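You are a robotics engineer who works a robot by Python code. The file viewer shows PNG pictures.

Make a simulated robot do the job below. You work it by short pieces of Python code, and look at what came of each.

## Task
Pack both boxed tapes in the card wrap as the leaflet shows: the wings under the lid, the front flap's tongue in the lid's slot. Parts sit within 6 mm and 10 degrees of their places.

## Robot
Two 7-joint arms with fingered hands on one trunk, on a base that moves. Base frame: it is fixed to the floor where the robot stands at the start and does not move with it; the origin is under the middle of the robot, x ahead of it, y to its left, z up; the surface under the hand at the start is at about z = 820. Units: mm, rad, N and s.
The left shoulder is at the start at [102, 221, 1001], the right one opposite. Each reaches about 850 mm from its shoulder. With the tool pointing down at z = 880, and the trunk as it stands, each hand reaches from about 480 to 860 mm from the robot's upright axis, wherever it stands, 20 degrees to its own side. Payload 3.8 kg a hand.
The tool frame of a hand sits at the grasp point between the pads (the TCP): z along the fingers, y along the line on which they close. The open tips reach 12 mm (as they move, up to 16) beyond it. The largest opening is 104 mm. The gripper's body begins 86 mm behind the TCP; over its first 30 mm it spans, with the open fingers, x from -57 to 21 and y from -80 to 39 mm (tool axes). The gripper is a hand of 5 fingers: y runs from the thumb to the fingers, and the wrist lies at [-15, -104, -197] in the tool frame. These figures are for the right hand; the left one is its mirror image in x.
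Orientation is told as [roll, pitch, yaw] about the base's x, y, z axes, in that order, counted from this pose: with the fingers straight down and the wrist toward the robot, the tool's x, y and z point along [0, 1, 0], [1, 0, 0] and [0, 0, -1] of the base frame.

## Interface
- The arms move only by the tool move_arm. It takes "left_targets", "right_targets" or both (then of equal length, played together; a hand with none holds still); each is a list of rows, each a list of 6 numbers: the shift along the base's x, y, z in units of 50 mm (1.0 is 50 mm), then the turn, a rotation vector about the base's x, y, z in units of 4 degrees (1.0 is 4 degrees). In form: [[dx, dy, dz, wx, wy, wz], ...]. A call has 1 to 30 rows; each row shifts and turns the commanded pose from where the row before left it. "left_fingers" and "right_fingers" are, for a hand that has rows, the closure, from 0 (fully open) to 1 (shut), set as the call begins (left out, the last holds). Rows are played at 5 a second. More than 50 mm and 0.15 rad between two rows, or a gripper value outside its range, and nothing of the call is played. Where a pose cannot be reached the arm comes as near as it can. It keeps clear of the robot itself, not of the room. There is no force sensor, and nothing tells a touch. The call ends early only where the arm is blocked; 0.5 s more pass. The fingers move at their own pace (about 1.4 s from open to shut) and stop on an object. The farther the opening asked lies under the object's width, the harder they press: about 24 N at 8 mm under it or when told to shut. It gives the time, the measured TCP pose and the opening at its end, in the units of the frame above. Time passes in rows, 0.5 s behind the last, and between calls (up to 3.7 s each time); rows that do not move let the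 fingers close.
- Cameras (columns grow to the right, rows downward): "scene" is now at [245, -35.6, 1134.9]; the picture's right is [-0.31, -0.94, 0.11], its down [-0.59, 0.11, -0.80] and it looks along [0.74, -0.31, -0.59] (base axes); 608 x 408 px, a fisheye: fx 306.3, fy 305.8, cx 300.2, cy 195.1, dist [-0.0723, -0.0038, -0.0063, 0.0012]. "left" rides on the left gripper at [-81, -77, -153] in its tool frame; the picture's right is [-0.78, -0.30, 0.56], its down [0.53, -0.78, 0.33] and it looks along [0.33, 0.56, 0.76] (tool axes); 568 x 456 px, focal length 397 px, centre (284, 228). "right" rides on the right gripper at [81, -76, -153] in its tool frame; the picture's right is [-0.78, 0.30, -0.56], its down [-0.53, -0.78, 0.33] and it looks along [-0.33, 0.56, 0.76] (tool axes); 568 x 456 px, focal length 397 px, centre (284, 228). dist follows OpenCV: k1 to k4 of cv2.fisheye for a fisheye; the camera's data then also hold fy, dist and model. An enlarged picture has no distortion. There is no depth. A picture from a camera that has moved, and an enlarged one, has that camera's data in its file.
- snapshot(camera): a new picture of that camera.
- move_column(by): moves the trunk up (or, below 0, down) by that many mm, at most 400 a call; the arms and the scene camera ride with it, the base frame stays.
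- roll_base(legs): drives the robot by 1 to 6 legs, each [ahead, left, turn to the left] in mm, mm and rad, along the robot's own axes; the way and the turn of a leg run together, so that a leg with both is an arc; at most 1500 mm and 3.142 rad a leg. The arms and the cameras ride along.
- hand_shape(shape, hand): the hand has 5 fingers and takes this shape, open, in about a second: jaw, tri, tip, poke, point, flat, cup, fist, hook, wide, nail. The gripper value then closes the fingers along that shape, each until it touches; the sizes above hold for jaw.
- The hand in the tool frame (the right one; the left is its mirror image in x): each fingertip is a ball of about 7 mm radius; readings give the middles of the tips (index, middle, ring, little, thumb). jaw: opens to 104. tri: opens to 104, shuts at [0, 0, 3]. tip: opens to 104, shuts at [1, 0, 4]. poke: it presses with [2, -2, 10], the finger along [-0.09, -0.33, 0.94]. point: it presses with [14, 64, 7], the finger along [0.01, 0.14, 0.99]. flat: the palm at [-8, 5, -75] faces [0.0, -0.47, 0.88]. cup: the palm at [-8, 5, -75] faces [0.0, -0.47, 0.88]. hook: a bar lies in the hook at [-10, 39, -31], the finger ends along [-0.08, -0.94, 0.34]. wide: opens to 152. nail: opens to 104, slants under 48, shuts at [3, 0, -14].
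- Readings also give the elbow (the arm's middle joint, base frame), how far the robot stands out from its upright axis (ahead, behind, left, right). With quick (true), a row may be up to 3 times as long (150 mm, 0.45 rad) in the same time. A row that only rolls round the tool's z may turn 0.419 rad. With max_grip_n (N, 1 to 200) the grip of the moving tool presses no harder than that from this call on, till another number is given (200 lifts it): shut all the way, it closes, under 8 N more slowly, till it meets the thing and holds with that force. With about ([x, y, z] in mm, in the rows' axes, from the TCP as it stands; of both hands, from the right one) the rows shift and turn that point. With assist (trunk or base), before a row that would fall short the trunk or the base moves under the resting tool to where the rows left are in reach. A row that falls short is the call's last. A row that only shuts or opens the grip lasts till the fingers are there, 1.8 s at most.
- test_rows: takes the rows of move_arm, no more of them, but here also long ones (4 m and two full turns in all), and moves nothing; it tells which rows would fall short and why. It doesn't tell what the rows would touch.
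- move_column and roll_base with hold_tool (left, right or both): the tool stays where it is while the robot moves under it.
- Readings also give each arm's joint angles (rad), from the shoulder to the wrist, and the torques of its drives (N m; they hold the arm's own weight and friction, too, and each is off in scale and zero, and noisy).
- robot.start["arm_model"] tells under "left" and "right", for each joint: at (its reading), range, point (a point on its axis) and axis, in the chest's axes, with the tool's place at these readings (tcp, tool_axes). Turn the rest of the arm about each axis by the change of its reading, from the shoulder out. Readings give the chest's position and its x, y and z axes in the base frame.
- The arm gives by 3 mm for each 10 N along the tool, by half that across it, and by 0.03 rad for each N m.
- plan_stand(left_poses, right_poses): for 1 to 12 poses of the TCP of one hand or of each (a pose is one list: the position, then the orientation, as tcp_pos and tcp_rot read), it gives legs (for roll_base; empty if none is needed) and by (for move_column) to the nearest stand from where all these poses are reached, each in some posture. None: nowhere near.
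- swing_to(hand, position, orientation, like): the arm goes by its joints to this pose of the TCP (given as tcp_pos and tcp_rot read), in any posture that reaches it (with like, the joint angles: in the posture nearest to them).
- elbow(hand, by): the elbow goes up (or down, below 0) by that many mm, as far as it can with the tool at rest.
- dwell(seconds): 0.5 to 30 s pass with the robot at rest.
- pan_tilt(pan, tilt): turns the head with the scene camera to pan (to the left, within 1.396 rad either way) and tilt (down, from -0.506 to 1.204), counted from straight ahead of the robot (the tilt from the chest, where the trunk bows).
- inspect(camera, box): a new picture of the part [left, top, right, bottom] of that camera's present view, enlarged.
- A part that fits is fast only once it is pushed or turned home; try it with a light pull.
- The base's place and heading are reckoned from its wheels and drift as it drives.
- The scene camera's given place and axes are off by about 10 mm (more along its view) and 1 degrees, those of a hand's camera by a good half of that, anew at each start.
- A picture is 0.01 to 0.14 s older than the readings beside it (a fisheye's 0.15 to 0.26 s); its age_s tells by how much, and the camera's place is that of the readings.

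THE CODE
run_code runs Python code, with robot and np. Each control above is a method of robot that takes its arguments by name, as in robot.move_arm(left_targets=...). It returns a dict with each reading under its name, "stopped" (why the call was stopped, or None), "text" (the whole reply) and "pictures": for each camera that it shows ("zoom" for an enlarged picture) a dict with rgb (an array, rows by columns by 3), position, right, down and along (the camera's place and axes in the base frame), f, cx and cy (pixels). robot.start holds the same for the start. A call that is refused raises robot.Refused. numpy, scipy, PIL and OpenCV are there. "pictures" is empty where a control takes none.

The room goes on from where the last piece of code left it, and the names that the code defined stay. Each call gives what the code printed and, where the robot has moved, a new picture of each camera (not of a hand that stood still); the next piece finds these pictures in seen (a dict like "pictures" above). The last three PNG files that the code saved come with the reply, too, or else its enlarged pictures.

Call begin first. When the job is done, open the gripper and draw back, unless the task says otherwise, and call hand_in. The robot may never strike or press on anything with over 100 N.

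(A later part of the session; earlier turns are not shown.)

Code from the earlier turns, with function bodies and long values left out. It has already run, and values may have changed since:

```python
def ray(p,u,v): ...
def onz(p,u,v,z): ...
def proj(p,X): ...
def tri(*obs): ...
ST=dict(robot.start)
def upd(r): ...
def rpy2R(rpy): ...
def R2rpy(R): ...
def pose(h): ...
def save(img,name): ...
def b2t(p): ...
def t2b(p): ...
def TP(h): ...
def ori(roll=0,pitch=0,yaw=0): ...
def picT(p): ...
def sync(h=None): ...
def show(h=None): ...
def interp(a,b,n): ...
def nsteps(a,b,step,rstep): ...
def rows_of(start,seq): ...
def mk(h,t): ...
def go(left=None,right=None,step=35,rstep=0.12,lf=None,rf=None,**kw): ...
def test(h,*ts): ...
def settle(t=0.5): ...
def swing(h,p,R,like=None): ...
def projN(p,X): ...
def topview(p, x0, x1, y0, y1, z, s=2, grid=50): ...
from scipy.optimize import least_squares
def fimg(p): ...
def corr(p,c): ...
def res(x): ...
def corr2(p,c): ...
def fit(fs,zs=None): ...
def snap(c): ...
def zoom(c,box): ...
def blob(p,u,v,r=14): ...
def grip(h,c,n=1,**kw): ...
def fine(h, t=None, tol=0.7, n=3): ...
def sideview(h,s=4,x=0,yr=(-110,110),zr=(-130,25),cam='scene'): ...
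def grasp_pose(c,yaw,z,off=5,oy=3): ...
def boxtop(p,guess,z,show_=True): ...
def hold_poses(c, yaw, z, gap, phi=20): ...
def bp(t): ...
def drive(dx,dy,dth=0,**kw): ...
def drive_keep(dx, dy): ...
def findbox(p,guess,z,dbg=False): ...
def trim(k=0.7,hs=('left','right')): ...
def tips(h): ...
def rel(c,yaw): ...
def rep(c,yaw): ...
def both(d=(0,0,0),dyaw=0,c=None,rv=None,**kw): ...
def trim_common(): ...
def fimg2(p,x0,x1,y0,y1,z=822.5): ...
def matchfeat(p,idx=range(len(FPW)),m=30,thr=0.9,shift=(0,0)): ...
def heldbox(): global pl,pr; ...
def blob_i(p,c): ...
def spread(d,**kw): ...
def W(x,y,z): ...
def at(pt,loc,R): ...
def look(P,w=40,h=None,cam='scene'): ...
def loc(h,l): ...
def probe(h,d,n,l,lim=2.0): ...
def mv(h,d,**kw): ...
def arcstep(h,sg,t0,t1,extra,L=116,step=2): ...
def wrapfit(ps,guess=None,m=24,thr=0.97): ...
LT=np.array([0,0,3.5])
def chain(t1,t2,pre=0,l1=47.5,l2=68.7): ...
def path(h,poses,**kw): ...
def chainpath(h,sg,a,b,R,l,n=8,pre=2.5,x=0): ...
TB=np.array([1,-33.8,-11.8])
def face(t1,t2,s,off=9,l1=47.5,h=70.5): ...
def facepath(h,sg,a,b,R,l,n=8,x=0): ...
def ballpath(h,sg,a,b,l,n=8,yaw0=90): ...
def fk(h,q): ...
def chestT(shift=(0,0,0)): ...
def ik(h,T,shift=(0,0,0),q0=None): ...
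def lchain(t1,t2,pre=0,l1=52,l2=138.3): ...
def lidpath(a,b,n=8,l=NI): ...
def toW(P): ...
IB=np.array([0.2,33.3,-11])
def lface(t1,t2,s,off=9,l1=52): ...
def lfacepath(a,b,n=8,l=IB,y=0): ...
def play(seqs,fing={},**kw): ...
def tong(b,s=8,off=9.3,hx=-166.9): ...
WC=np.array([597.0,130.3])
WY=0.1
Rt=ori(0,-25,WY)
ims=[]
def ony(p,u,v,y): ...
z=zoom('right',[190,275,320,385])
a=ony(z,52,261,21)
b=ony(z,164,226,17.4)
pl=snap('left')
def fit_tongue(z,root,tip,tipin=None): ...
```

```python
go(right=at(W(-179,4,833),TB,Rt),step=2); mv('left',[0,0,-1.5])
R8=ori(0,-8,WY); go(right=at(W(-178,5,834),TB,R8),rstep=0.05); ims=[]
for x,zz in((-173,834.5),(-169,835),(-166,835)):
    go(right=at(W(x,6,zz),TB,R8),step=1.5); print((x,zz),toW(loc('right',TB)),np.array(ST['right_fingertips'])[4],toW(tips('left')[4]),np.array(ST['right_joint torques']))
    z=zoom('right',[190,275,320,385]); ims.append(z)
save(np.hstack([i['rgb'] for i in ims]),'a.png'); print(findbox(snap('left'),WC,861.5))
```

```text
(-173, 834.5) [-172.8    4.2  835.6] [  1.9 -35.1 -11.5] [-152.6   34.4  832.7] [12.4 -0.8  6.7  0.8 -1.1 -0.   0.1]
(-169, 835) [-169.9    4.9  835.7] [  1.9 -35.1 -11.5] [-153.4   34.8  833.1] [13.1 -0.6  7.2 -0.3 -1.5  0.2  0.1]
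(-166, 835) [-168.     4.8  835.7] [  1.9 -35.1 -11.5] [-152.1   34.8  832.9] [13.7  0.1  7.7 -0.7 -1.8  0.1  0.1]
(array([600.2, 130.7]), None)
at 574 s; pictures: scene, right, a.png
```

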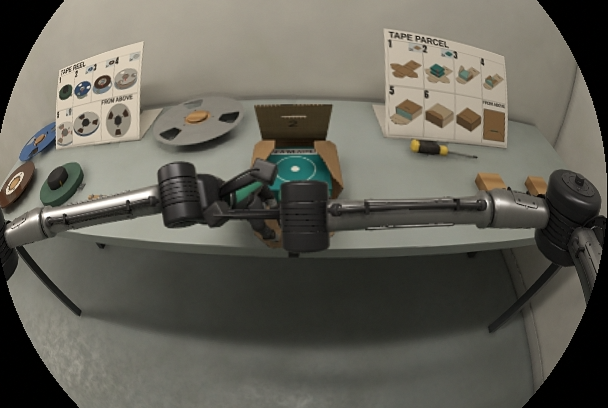

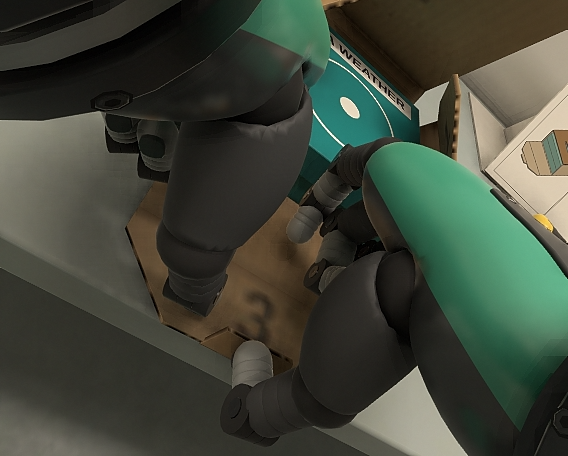

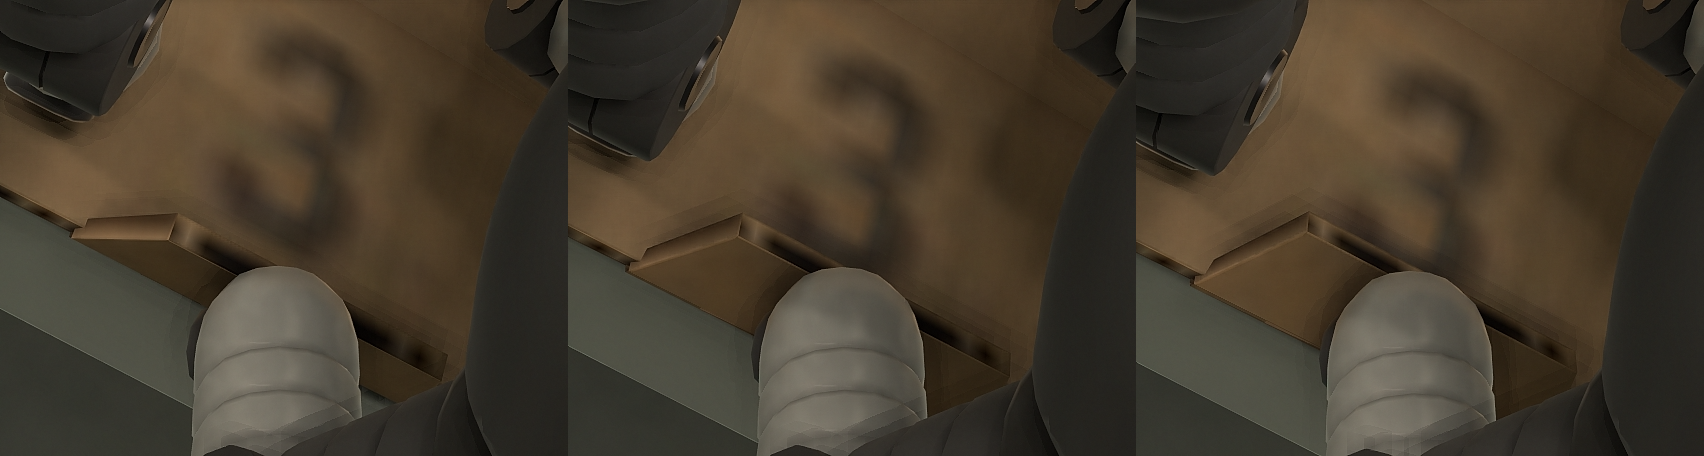

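```python
print(fit_tongue(ims[2],(58,286),(171,232),(174,213)))
go(right=at(W(-184,6,835),TB,R8),step=2); settle(1); z=zoom('right',[190,255,320,365]); 
```

```text
(array([-164.3,   22.9,  111.8]), array([ 8. ,  1.1, -4.2,  0.6, -4. , -1.5]))
at 578 s; pictures: scene, right, 960_zoom.png
```

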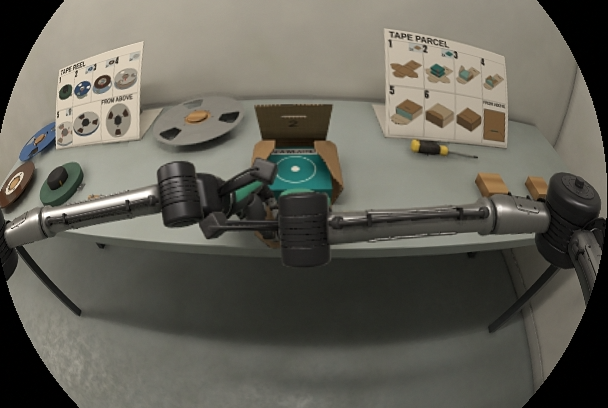

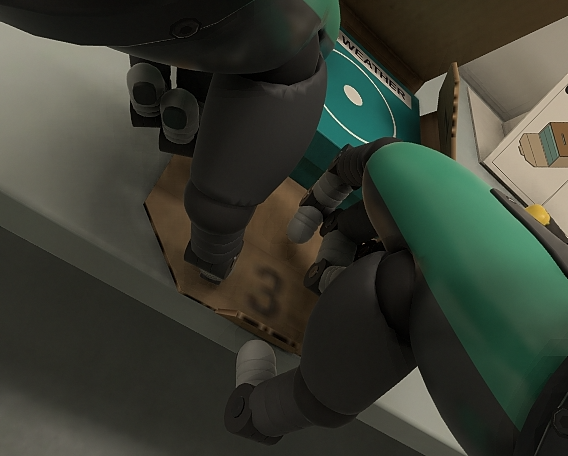

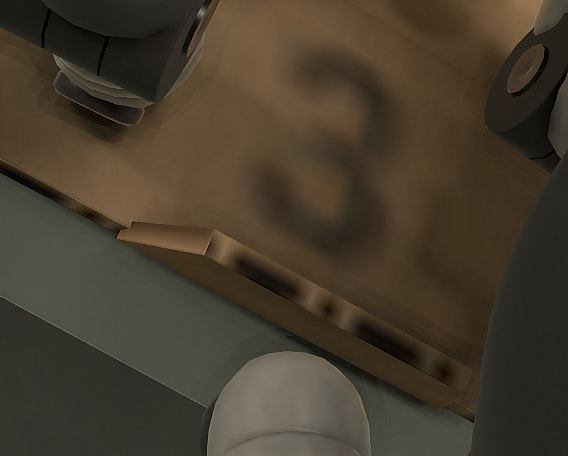

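```python
print(fit_tongue(z,(116,238),(205,255),(215,229)))
mv('left',[0,0,12],step=3); mv('left',[0,30,40],step=12); go(left=([420,290,960],ori(-10,0,-10))); trim(0.7)
R0_=ori(0,0,WY)
print(test('right',at(W(-140,0,860),IB,R0_),at(W(-140,0,832),IB,R0_),at(W(-176,0,832),IB,R0_)))
mv('right',[0,0,20],step=8); go(right=at(W(-138,0,850),IB,R0_)); trim(0.6,['right']); go(right=at(W(-140,0,832.5),IB,R0_),step=4); print(toW(loc('right',IB)))
go(right=at(W(-176,0,832.5),IB,R0_),step=2.5); print(toW(loc('right',IB)))
mv('right',[8,0,0],step=3); mv('right',[0,0,40],step=10); go(right=([400,-20,950],ori(10,0,10))); settle(); trim()
pl=snap('left');pr=snap('right'); print(findbox(pl,WC,861.5),findbox(pr,WC,861.5))
save(np.hstack([topview(p,380,700,10,250,822.5,s=3,grid=20) for p in(pl,pr)]),'a.png')
```

```text
(array([-164.5,   23.1,   74.2]), array([ 8.8,  4.1, -5.2, -2.1, -3.5, -1.6]))
every row is in reach
right fingertips at the last pose, as now bent (base frame): [[573.0, 199.0, 832.0], [535.0, 203.0, 868.0], [526.0, 189.0, 876.0], [522.0, 179.0, 883.0], [509.0, 222.0, 833.0]]
[-140.6   -1.4  831.9]
[-176.5   -0.6  831.5]
(array([586.1, 131.8]), None) (array([586.2, 131.3]), None)
at 594 s; pictures: scene, right, left, a.png
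```

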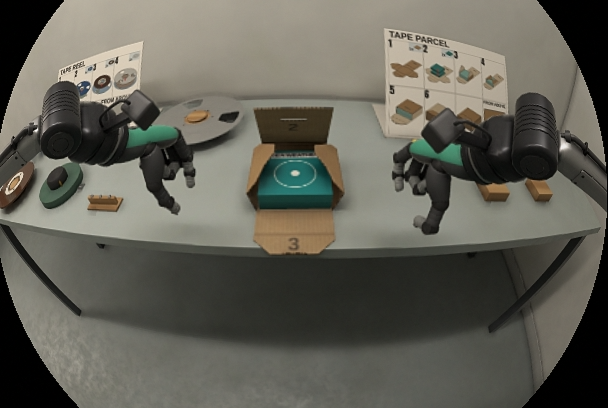

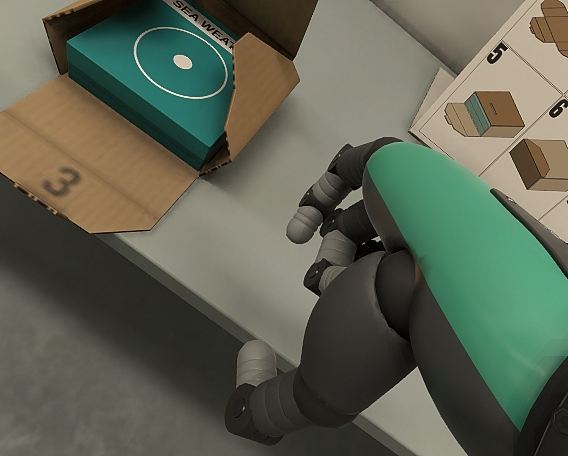

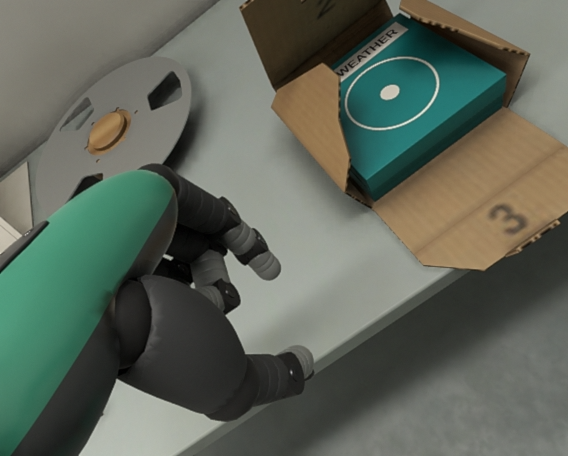

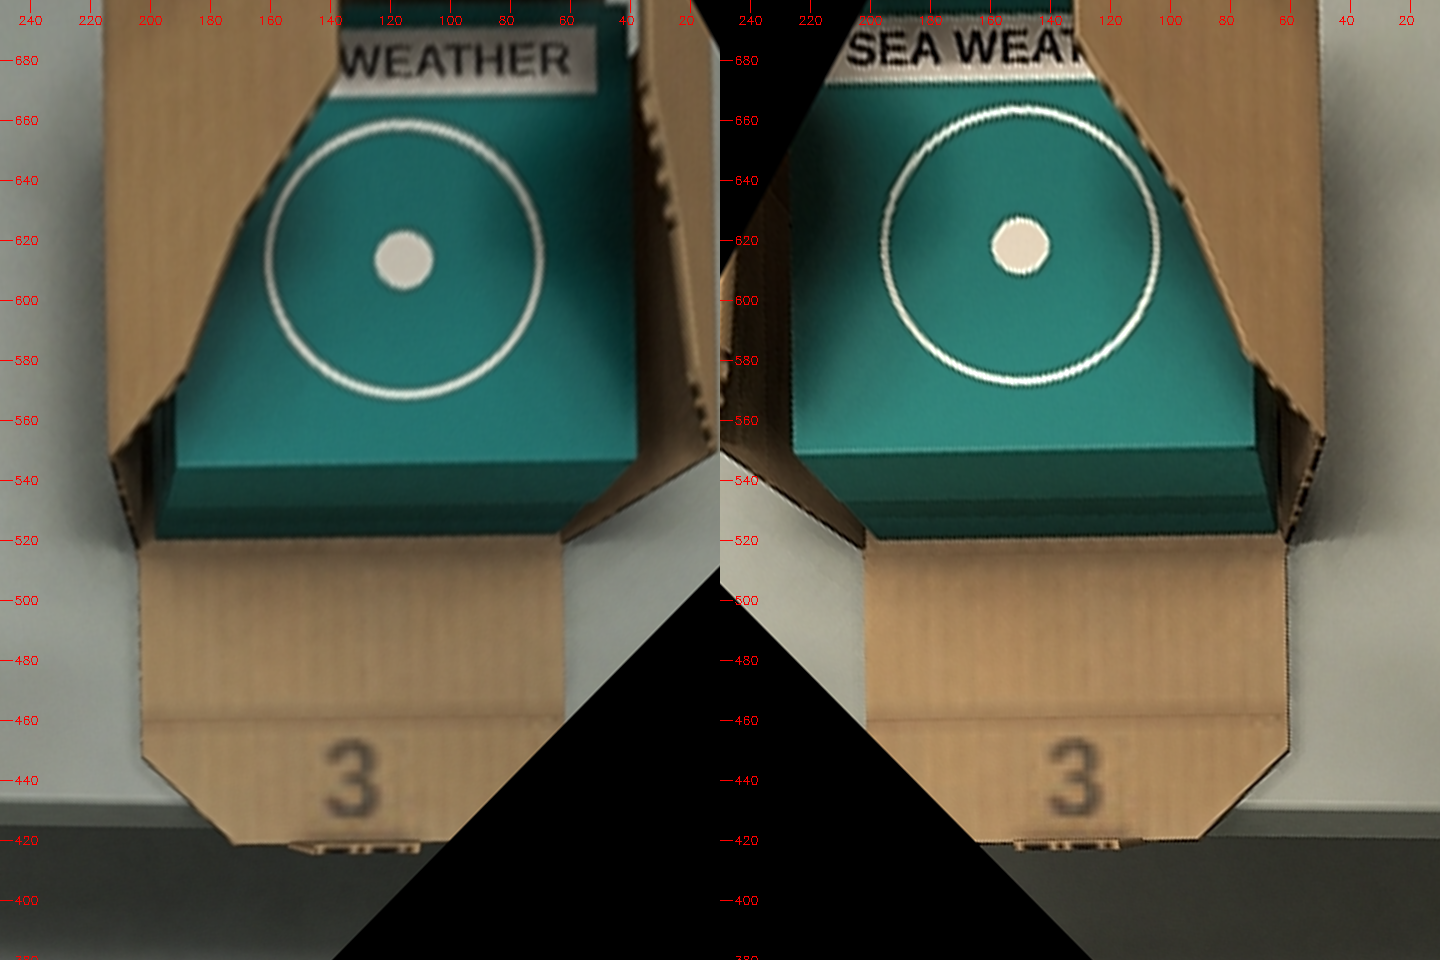

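```python
WC=np.array([586.7,132.]); WY=0.4; R8=ori(0,-8,WY); Rp=ori(-25,0,WY)
grip('left',0.72,2); print(ST['left_fingertips'])
go(left=at(W(-124,40,900),LT,Rp),right=at(W(-215,-10,880),TB,Rt)); trim(0.6)
go(left=at(W(-124,35,835),LT,Rp),right=at(W(-200,3,835),TB,R8),step=10); trim(0.5)
probe('left',[0,0,-1.5],10,LT,6.0)
go(right=at(W(-188,4,831),TB,R8),step=4); trim(0.7,['right']); ims=[]
for x,zz in((-178,831),(-172,834),(-167,835.5),(-163,835.5)):
    go(right=at(W(x,5,zz),TB,R8),step=1.5); print((x,zz),toW(loc('right',TB)),np.array(ST['right_fingertips'])[4],toW(tips('left')[4]),np.array(ST['right_joint torques']))
    z=zoom('right',[180,275,310,385]); ims.append(z)
save(np.vstack([np.hstack([i['rgb'] for i in ims[:2]]),np.hstack([i['rgb'] for i in ims[2:]])]),'a.png')
```

```text
[[-0.2, 20.5, 3.4], [9.4, -3.5, -47.0], [25.4, -7.5, -55.1], [35.6, -8.3, -61.8], [-0.6, -21.8, 2.6]]
[463.4 166.1 833.9] [463.8 166.  834.8] 1.0 [ -0.2  20.5   3.4  -0.6 -21.8   2.6] [17.4  1.4  5.   2.5 -0.6  0.7  0.1]
[463.4 166.1 832.4] [464.3 164.8 831.7] -0.6 [ -0.2  20.5   3.4  -0.6 -21.8   2.6] [17.2  2.   4.8  2.2 -0.3  0.8 -0. ]
[463.4 166.1 830.9] [464.5 165.  831.6] 0.8 [ -0.2  20.5   3.4   0.2 -22.8   3.8] [15.4  1.2  3.8  1.5 -0.4  0.7 -0. ]
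[463.4 166.1 829.4] [463.6 165.6 831.1] 1.8 [ -0.2  20.5   3.4  -2.3 -22.8   3.1] [14.   2.2  3.3  1.7 -0.1  0.3 -0.2]
[463.4 166.1 827.9] [463.9 166.1 831.1] 3.3 [ -0.9  18.1   2.7  -1.9 -17.9   1.7] [12.7  1.7  1.9  1.2  0.  -0.2 -0.2]
[463.4 166.1 826.4] [464.5 165.  832.2] 5.9 [  0.7  20.    3.7  -0.5 -21.6   3.2] [10.1  2.   0.7  0.6  0.5 -0.7 -0.4]
[463.4 166.1 824.9] [465.6 164.4 833.7] 8.9 [  0.2  24.6   3.9   0.2 -22.8   2.7] [ 7.4  1.6  0.   1.4  0.6 -1.  -0.5]
(-178, 831) [-177.8    3.1  831.1] [ -0.5 -34.4 -11.4] [-143.8   33.8  834.3] [12.8 -0.6  6.8  1.9 -1.  -0.1  0. ]
(-172, 834) [-174.     3.4  834.1] [  0.3 -35.4 -10.8] [-142.9   33.3  832.1] [13.4  0.2  7.8  1.1 -1.6  0.1  0. ]
(-167, 835.5) [-167.5    3.8  837.1] [  2.9 -33.6 -13.2] [-142.7   34.1  832.1] [14.1  0.   7.5  0.5 -1.6  0.3  0.1]
(-163, 835.5) [-163.7    5.   838.7] [  2.9 -33.6 -13.2] [-143.5   33.9  832.8] [13.2 -0.1  6.7 -0.1 -1.4 -0.1  0. ]
at 610 s; pictures: scene, right, left, a.png
```

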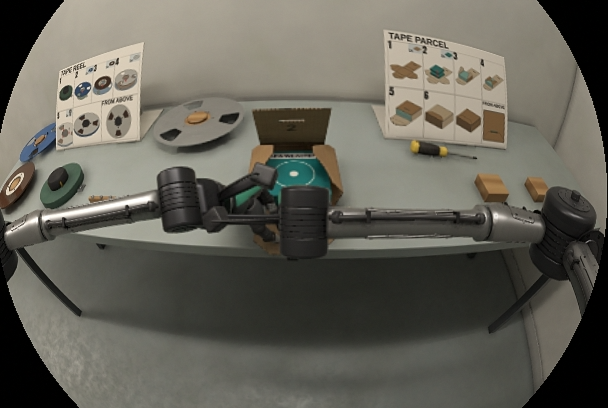

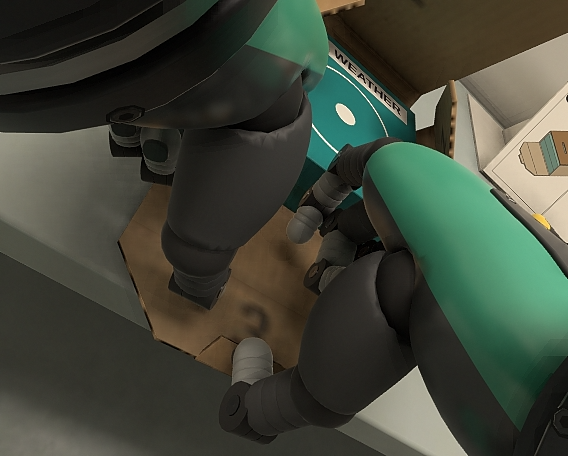

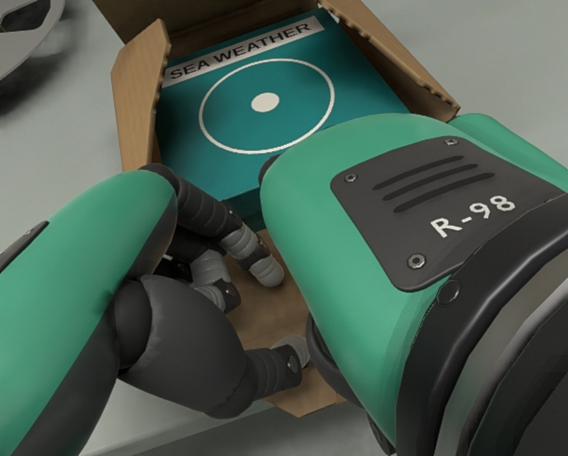

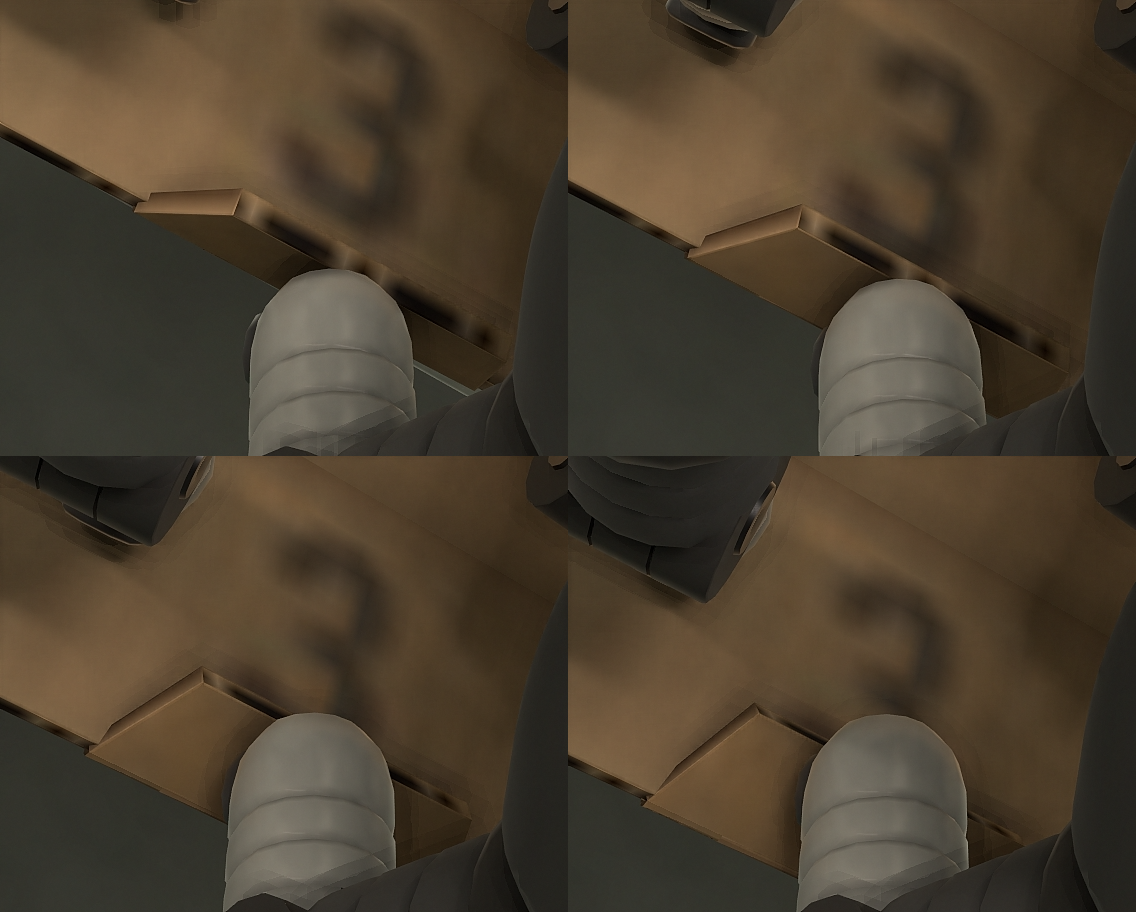

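```python
print(fit_tongue(ims[3],(77,350),(190,259),(186,248)))
go(right=at(W(-184,5,836),TB,R8),step=2); mv('left',[0,0,20],step=3); settle(1); z=zoom('right',[180,255,310,365])
mv('left',[0,40,40],step=12); mv('right',[-20,-40,60],step=15)
go(right=([400,-60,950],ori(10,0,10)))
print(test('left',([500,200,850],ori(0,-30,-90))))
```

```text
(array([-164.2,   21.5,  135. ]), array([ 7.4, -2.7, -4.3,  2.5, -3.6,  0.5]))
every row is in reach
left fingertips at the last pose, as now bent (base frame): [[663.0, 219.0, 858.0], [687.0, 262.0, 889.0], [705.0, 263.0, 894.0], [717.0, 263.0, 900.0], [676.0, 257.0, 836.0]]
at 620 s; pictures: scene, right, left, 1005_zoom.png
```

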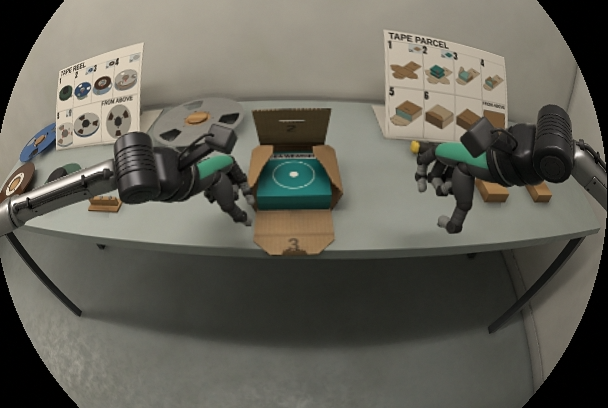

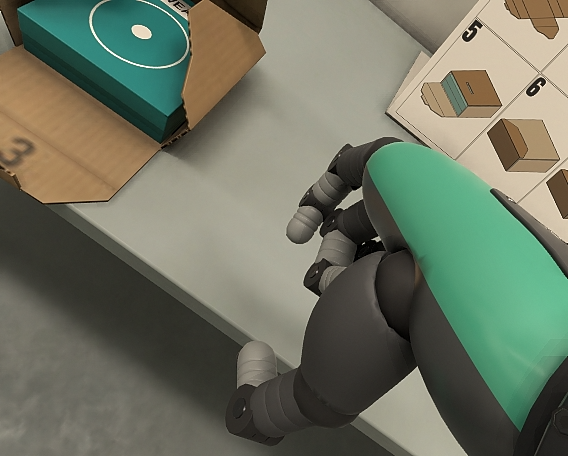

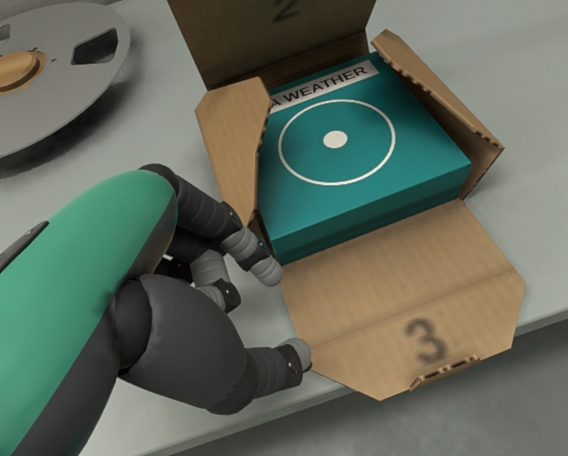

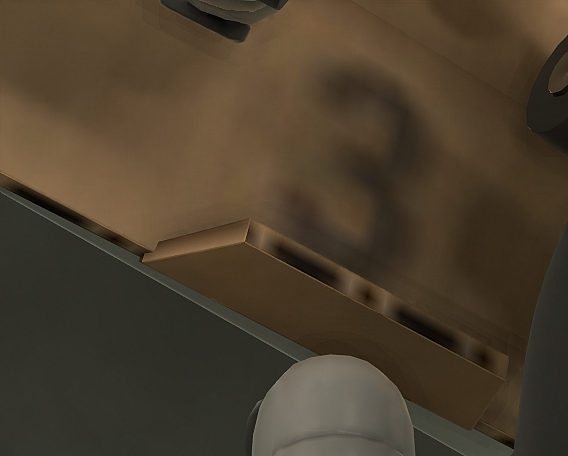

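```python
print(fit_tongue(z,(141,262),(245,241),(249,218)))
go(left=([470,260,900],ori(0,-10,-30))); go(left=([480,260,870],ori(0,-30,-100))); settle(); trim()
pl=snap('left'); z=look(W(-165,0,826),35,cam='left'); print(toW(pl['position']))
go(right=([470,-90,1000],ori(10,-5,15))); settle(); trim(); pr=snap('right')
print(findbox(pl,WC,861.5),findbox(pr,WC,861.5))
save(np.hstack([topview(p,380,700,10,250,822.5,s=3,grid=20) for p in(pl,pr)]),'a.png'); save(z['rgb'],'b.png')
```

```text
(array([-165.4,   21.1,   93.6]), array([ 8.1,  2.7, -5.7, -0.9, -2.4, -1.4]))
[-166.7  285.1  967.3]
(None, None) (array([588.3, 134. ]), None)
at 626 s; pictures: scene, right, left, a.png, b.png
```

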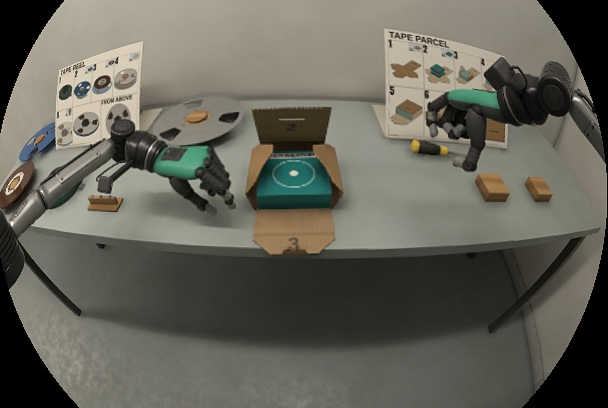

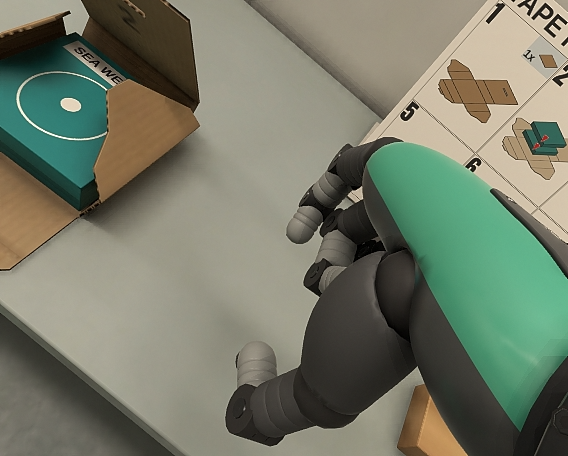

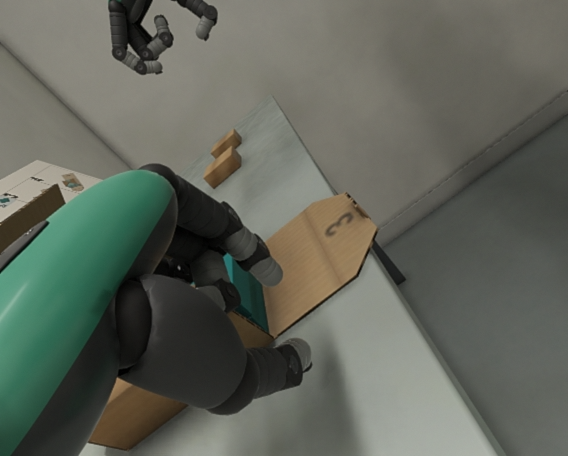

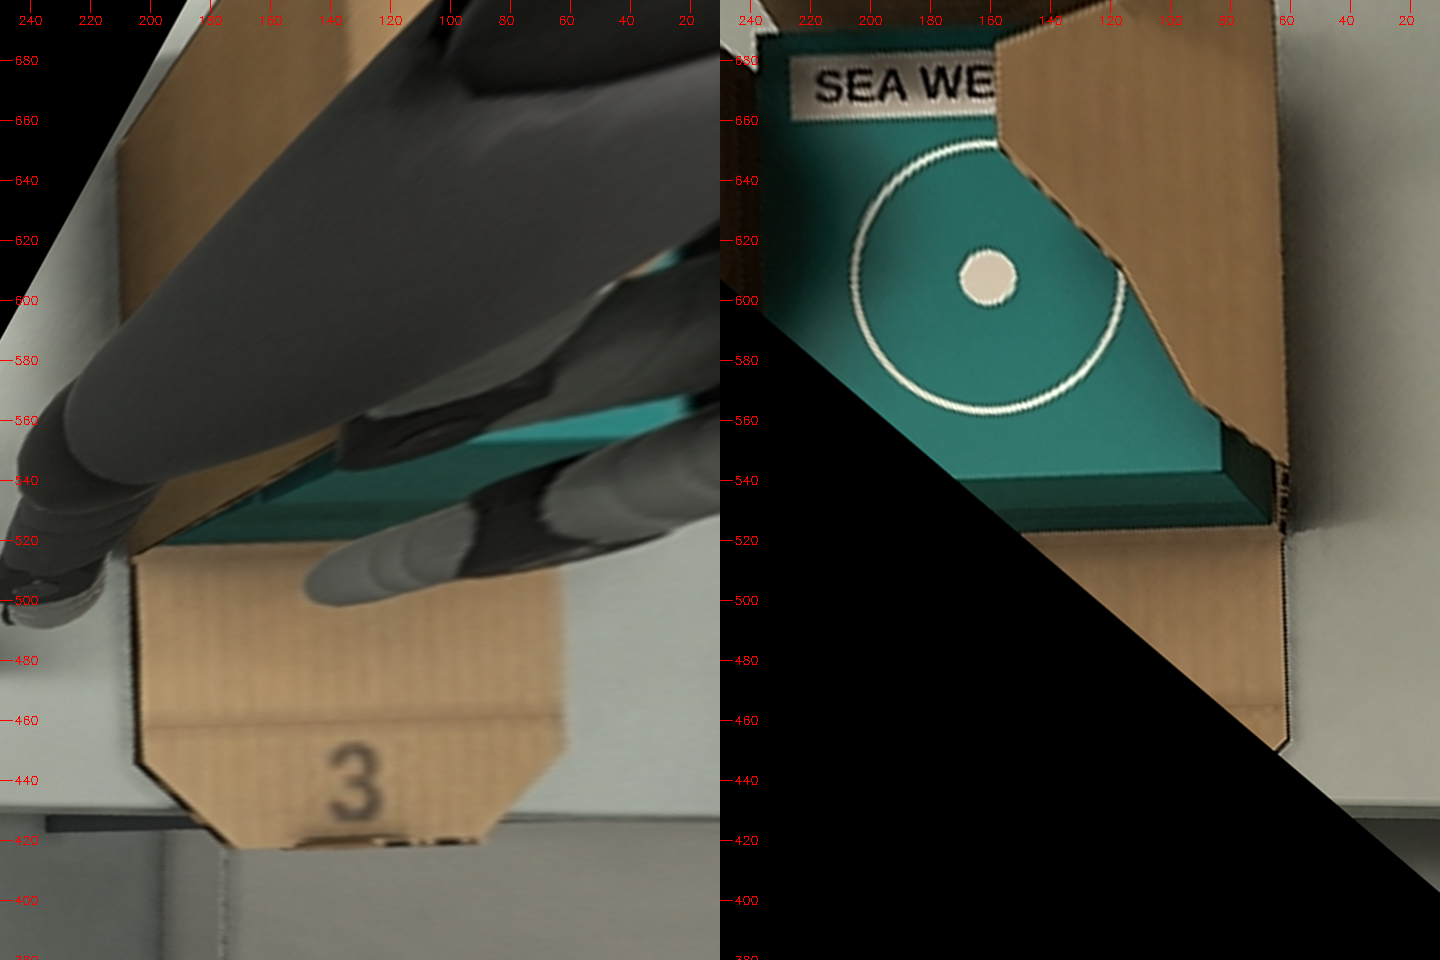

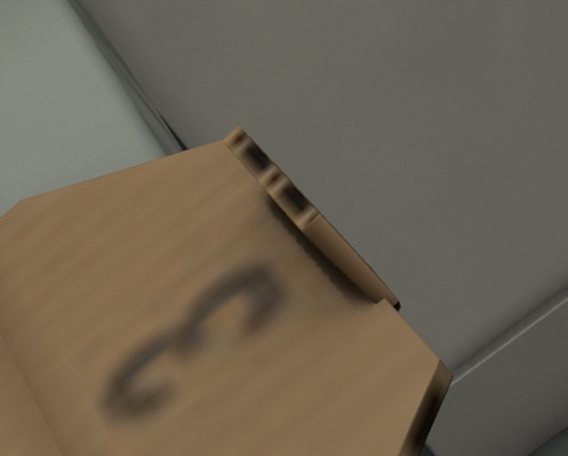

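```python
WC=np.array([586.3,135.3]); WY=1.6
print(ony(pr,199,101,-70.4),ony(pr,189,19,-70.4),ony(pr,199,124,-90))
ps=snap('scene'); print(ony(ps,253,108,70.4),ony(ps,331,106,-70.4),toW(onz(ps,292,107,995)),toW(onz(ps,292,107,1000)))
print(lchain(65,45),lchain(65,50))
def lidpose(t1,t2,s,off=10,tilt=10,y=0):
    x,z=lface(t1,t2,s,off); return at(W(x,y,z),IB,ori(0,tilt,WY))
print(test('right',([560,100,1080],ori(0,8,WY)),at(W(70,0,1040),IB,ori(0,8,WY)),lidpose(65,45,128,18,8),lidpose(90,70,100)))
grip('left',0.4,2); print(ST['left_fingertips'])
LI=np.array([0,38.2,3.8]); LTh=np.array([0,-38.3,3.2])
for tau,y,zz in((45,42,910),(24,10,882)):
    print(test('left',at(W(5,y+30,zz+10),LI,ori(0,-tau,-90+WY)),at(W(5,y,zz),LI,ori(0,-tau,-90+WY))))
```

```text
[ 90.9 -70.4 871.6] [ 23.9 -70.4 988.8] [ 63.8 -90.  872.6]
[ 40.4  70.4 986.3] [ 30.  -70.4 991.8] [ 21.6  -0.5 995. ] [  12.    -0.4 1000. ]
(np.float64(44.424763788576385), np.float64(998.0874943805969)) (np.float64(33.27804401177765), np.float64(993.4703718730744))
every row is in reach
right fingertips at the last pose, as now bent (base frame): [[710.0, 156.0, 917.0], [680.0, 156.0, 959.0], [673.0, 142.0, 967.0], [670.0, 131.0, 974.0], [648.0, 176.0, 929.0]]
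[[-0.5, 37.4, 4.2], [8.0, -4.3, -46.5], [24.3, -7.0, -54.2], [35.6, -8.3, -61.8], [-0.4, -39.1, 3.8]]
every row is in reach
left fingertips at the last pose, as now bent (base frame): [[748.0, 189.0, 910.0], [775.0, 249.0, 916.0], [794.0, 251.0, 920.0], [806.0, 253.0, 924.0], [765.0, 242.0, 856.0]]
every row is in reach
left fingertips at the last pose, as now bent (base frame): [[738.0, 158.0, 882.0], [764.0, 212.0, 911.0], [782.0, 213.0, 917.0], [793.0, 213.0, 923.0], [760.0, 226.0, 851.0]]
at 628 s; pictures: scene, left
```

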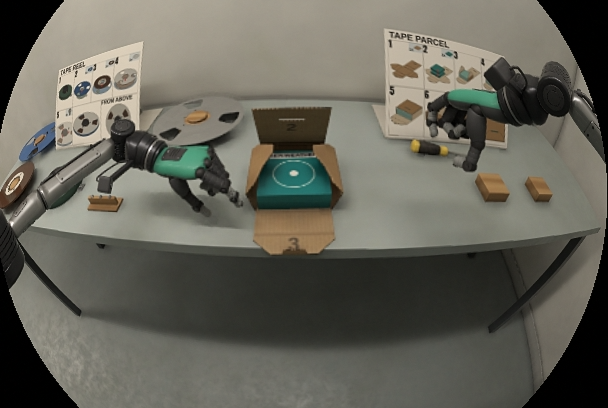

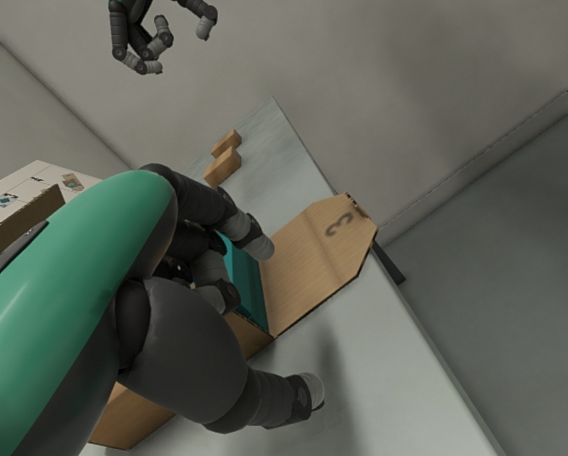

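```python
go(left=([500,310,900],ori(0,-35,-90)))
go(right=([540,60,1080],ori(0,8,WY))); go(right=at(W(60,0,1040),IB,ori(0,8,WY))); trim(0.6,['right'])
go(right=lidpose(66,53,124,20,8),step=10); trim(0.5,['right']); ims=[snap('right')['rgb']]
for a,b in(((66,53,124,20,8),(66,53,122,9,8)),((66,53,122,9,8),(82,55,114,9.5,10)),((82,55,114,9.5,10),(90,60,108,10,12)),((90,60,108,10,12),(90,66,106,10,12))):
    lfacepath(a,b,n=8); print(b,toW(loc('right',IB)),np.array(ST['right_fingertips'])[[0,4]].ravel(),np.array(ST['right_joint torques']))
    ims.append(snap('right')['rgb'])
save(np.vstack([np.hstack(ims[:2]),np.hstack(ims[2:4])]),'a.png'); z=look(W(-10,0,880),60)
```

```text
(66, 53, 122, 9, 8) [ 37.9  -1.2 979.5] [ -0.3  33.5 -11.1  -0.1 -34.5 -12.7] [16.1 -0.4  6.   0.8 -0.5  0.2  0. ]
(82, 55, 114, 9.5, 10) [  0.3  -1.7 956. ] [ -0.3  33.5 -11.1  -0.1 -34.5 -12.7] [15.6 -0.3  6.5  0.4 -0.3  0.1 -0. ]
(90, 60, 108, 10, 12) [-19.5  -0.7 935.7] [ -0.1  33.6 -11.1  -0.1 -34.5 -12.7] [13.9 -0.8  5.8  1.4  0.  -0.1 -0. ]
(90, 66, 106, 10, 12) [-24.1  -1.3 926. ] [ -0.1  33.4 -10.6  -0.1 -34.5 -12.7] [13.5 -0.2  5.7  1.4  0.  -0.1 -0. ]
at 641 s; pictures: scene, right, left, a.png
```

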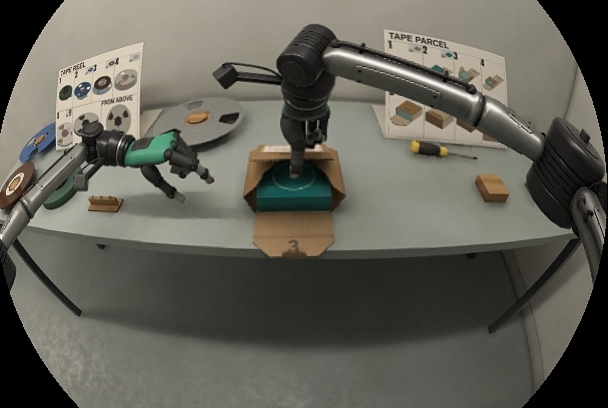

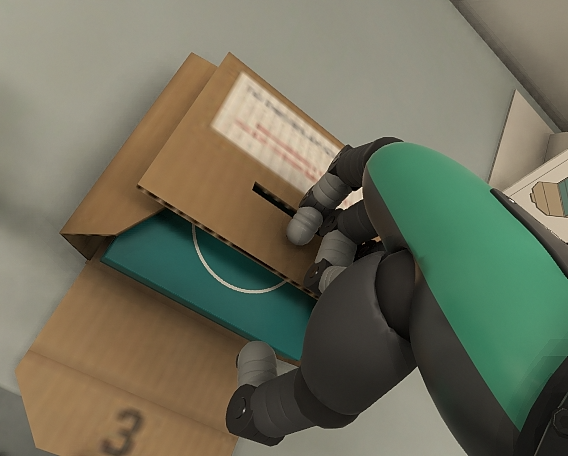

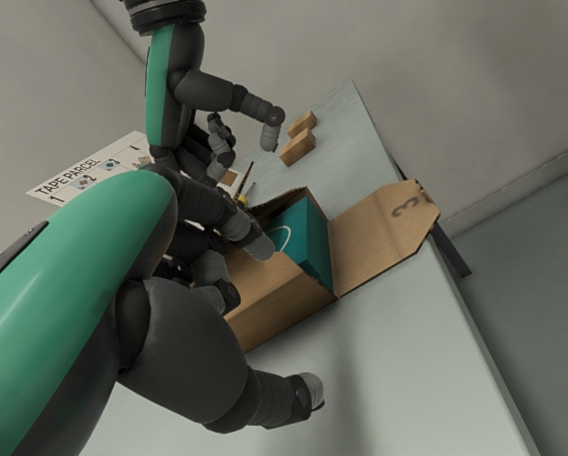

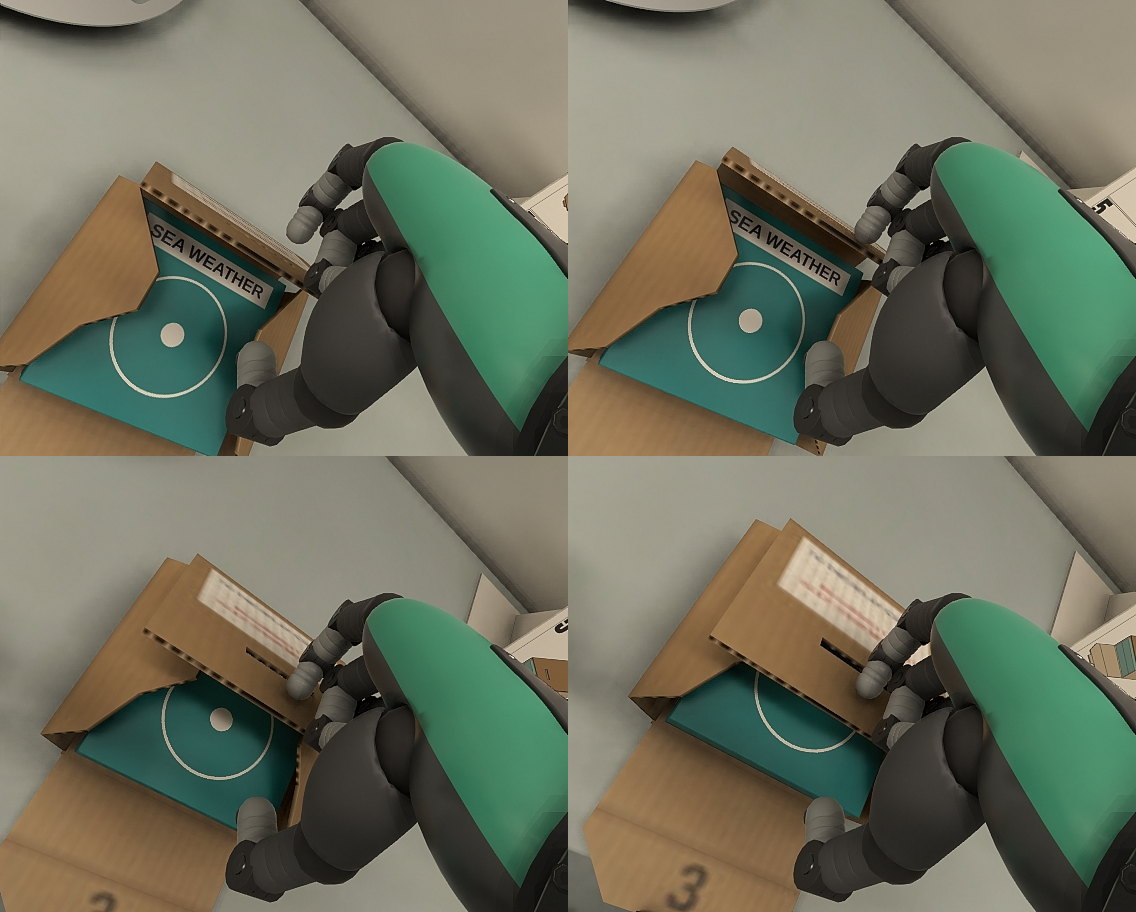

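```python
def lhold(phi,ythumb,s=62,zth=851,press=0,dx=0,t1=90):
    x,z=lface(t1,180-t1-phi,s,9); z-=press
    tau=np.degrees(np.arcsin(min(0.95,(z-zth)/76.5))); y=ythumb-76.5*np.cos(np.radians(tau))
    return at(W(x+dx,y,z),LI,ori(0,-tau,-90+WY))
t=lhold(24,99); print(toW(t[0]+t[1]@LI),toW(t[0]+t[1]@LTh))
up=lambda t,d:(t[0]+np.array(d,float),t[1])
print(test('left',up(t,[0,70,20]),up(t,[0,10,12]),t))
go(left=up(t,[0,70,20])); trim(0.6,['left']); go(left=up(t,[0,8,12]),step=10); trim(0.5,['left']); print(toW(tips('left')[0]),toW(tips('left')[4]))
go(left=up(t,[0,0,-1.5]),step=3); print(toW(tips('left')[0]),toW(tips('left')[4])); z=look(W(0,30,880),60)
```

```text
[ 16.8  46.3 906.4] [ 16.8  99.4 851.4]
left hand would fall short: row 1 (row 1: the arm is stretched; short by 8.0 mm and 0.017 rad; another posture of the arm reaches the last pose; with assist the robot looks for a place from which the rows are in reach)
left fingertips at the last pose, as now bent (base frame): [[760.0, 189.0, 906.0], [788.0, 250.0, 911.0], [807.0, 252.0, 914.0], [819.0, 254.0, 918.0], [776.0, 240.0, 850.0]]
[ 13.3  55.1 917.3] [ 13.7 109.3 862.6]
[ 15.6  46.8 906.2] [ 15.3 101.6 849.1]
at 646 s; pictures: scene, left, 1051_zoom.png
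```

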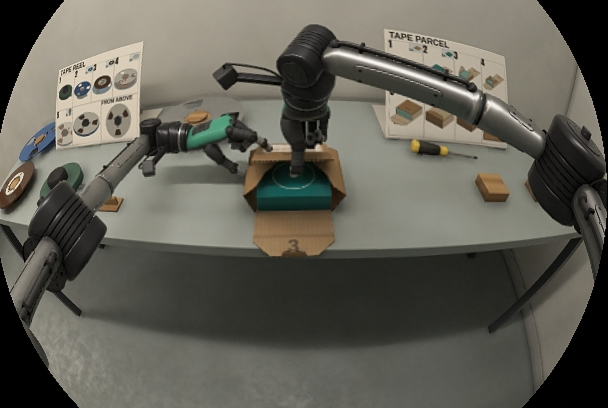

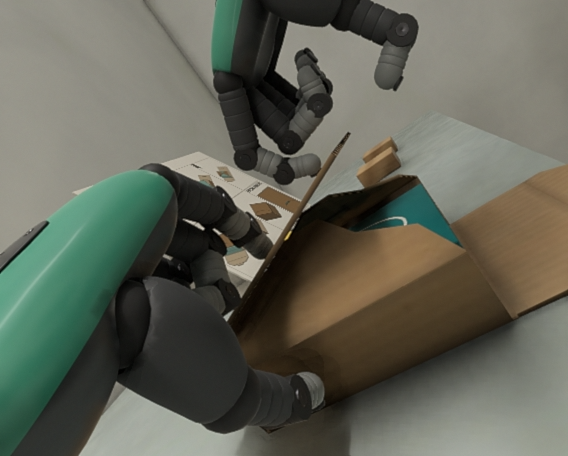

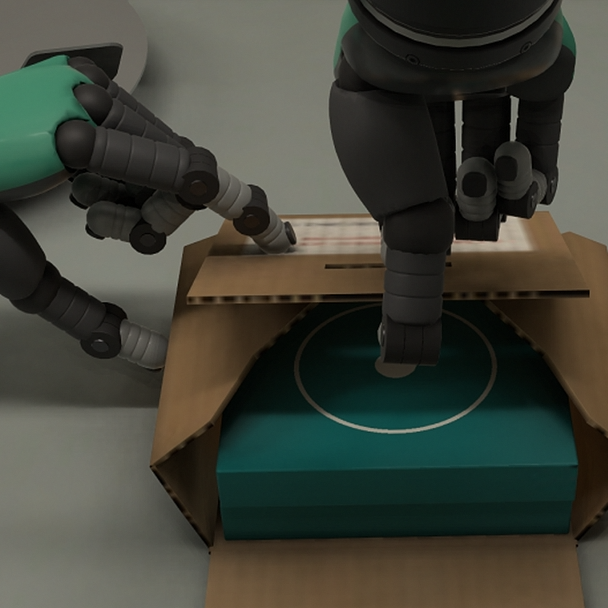

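```python
show('left')
mv('right',[0,0,15],step=3); z1=snap('left'); mv('right',[0,-30,40],step=12); go(right=([560,-40,980],ori(20,0,WY)))
upd(robot.hand_shape(shape='tip',hand='right')); grip('right',0.3,2)
go(right=hold_poses(WC,WY,890,50)['right']); trim(0.6,['right']); go(right=hold_poses(WC,WY,851,36)['right'],step=10); trim(0.5,['right'])
print(toW(tips('right')[0]),toW(tips('right')[4]),toW(tips('left')[0]),toW(tips('left')[4])); z=look(W(0,0,880),60)
```

```text
left T [599.5 212.7 880.4] rpy [ -0.3 -46.4 -88.2] err [-1.5  1.6  0.5] rerr [ 0.   0.2 -0. ] w 66.8 elb [ 291.5  407.5 1019.9] q [1.337, 0.286, -0.92, 0.349, 2.416, -1.511, -1.761]
[  40.9 -104.3  850.3] [ -45.9 -103.7  851.6] [ 17.3  48.3 907.4] [ 17.3 101.  851. ]
at 655 s; pictures: scene, right, 1063_zoom.png
```

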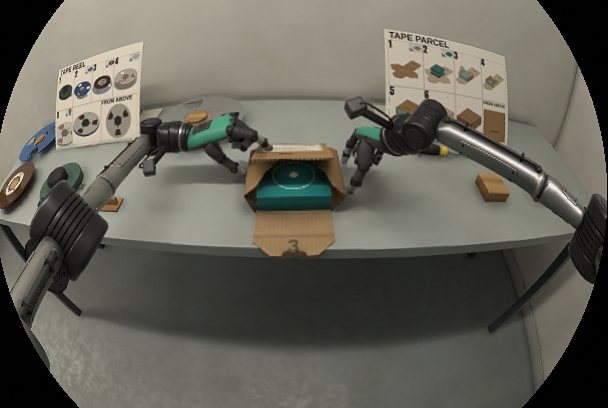

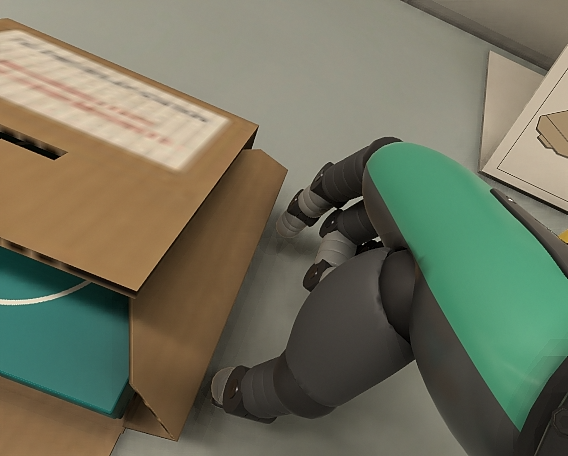

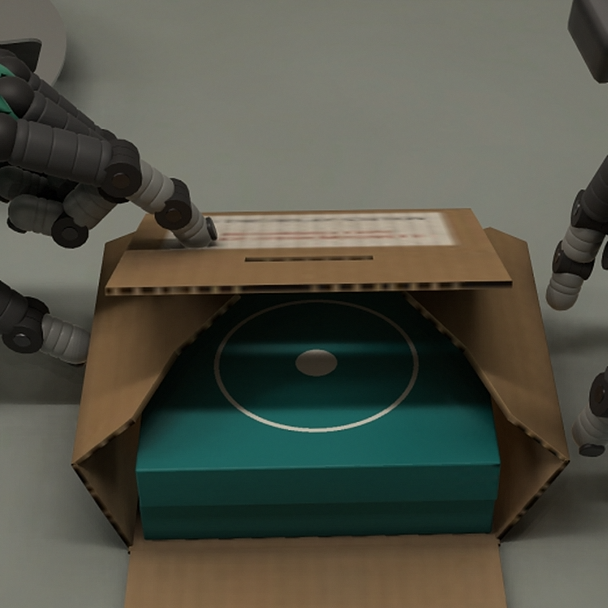

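```python
ims=[]
for yl,g,phi in((90,23,24),(83,16,24),(79.5,12.5,22),(79.5,12.5,12)):
    go(left=lhold(phi,yl,press=1.5),right=hold_poses(WC,WY,851,g)['right'],step=2,rstep=0.04)
    print(toW(tips('right')[0]),toW(tips('right')[4]),toW(tips('left')[0]),toW(tips('left')[4]),np.array(ST['left_joint torques']),np.array(ST['right_joint torques']))
    ims.append(look(W(0,0,870),60)['rgb'][130:600])
save(np.vstack([np.hstack(ims[:2]),np.hstack(ims[2:4])]),'a.png')
```

```text
[ 42.8 -90.2 849.8] [-44.  -89.7 851. ] [ 16.9  39.1 905.5] [ 16.9  91.3 853.7] [22.2  1.1  0.6  5.7  0.4 -0.3  0.1] [14.3  0.2  7.1  2.4 -0.2  0.7 -0. ]
[ 44.9 -84.4 850.6] [-43.2 -85.7 851.2] [ 17.   34.5 904.2] [ 15.9  91.4 849.6] [23.5 -0.3  0.8  7.   0.9 -0.4  0.1] [14.4 -1.9  7.1  3.   0.1  1.  -0. ]
[ 36.5 -79.6 851. ] [-38.1 -79.3 851.5] [ 14.7  26.7 903.4] [ 15.3  86.9 849.6] [22.7 -0.2  1.2  6.6  0.9 -0.3  0.1] [14.8 -0.5  7.5  2.7 -0.1  1.1  0. ]
[ 40.8 -80.4 851.6] [-43.3 -81.5 851.4] [ 10.3  20.2 894.5] [  9.   85.1 851.2] [22.9  0.7  1.7  5.9  0.8 -0.1  0.1] [14.8 -2.1  7.2  3.   0.1  1.1  0.1]
at 661 s; pictures: scene, right, left, a.png
```

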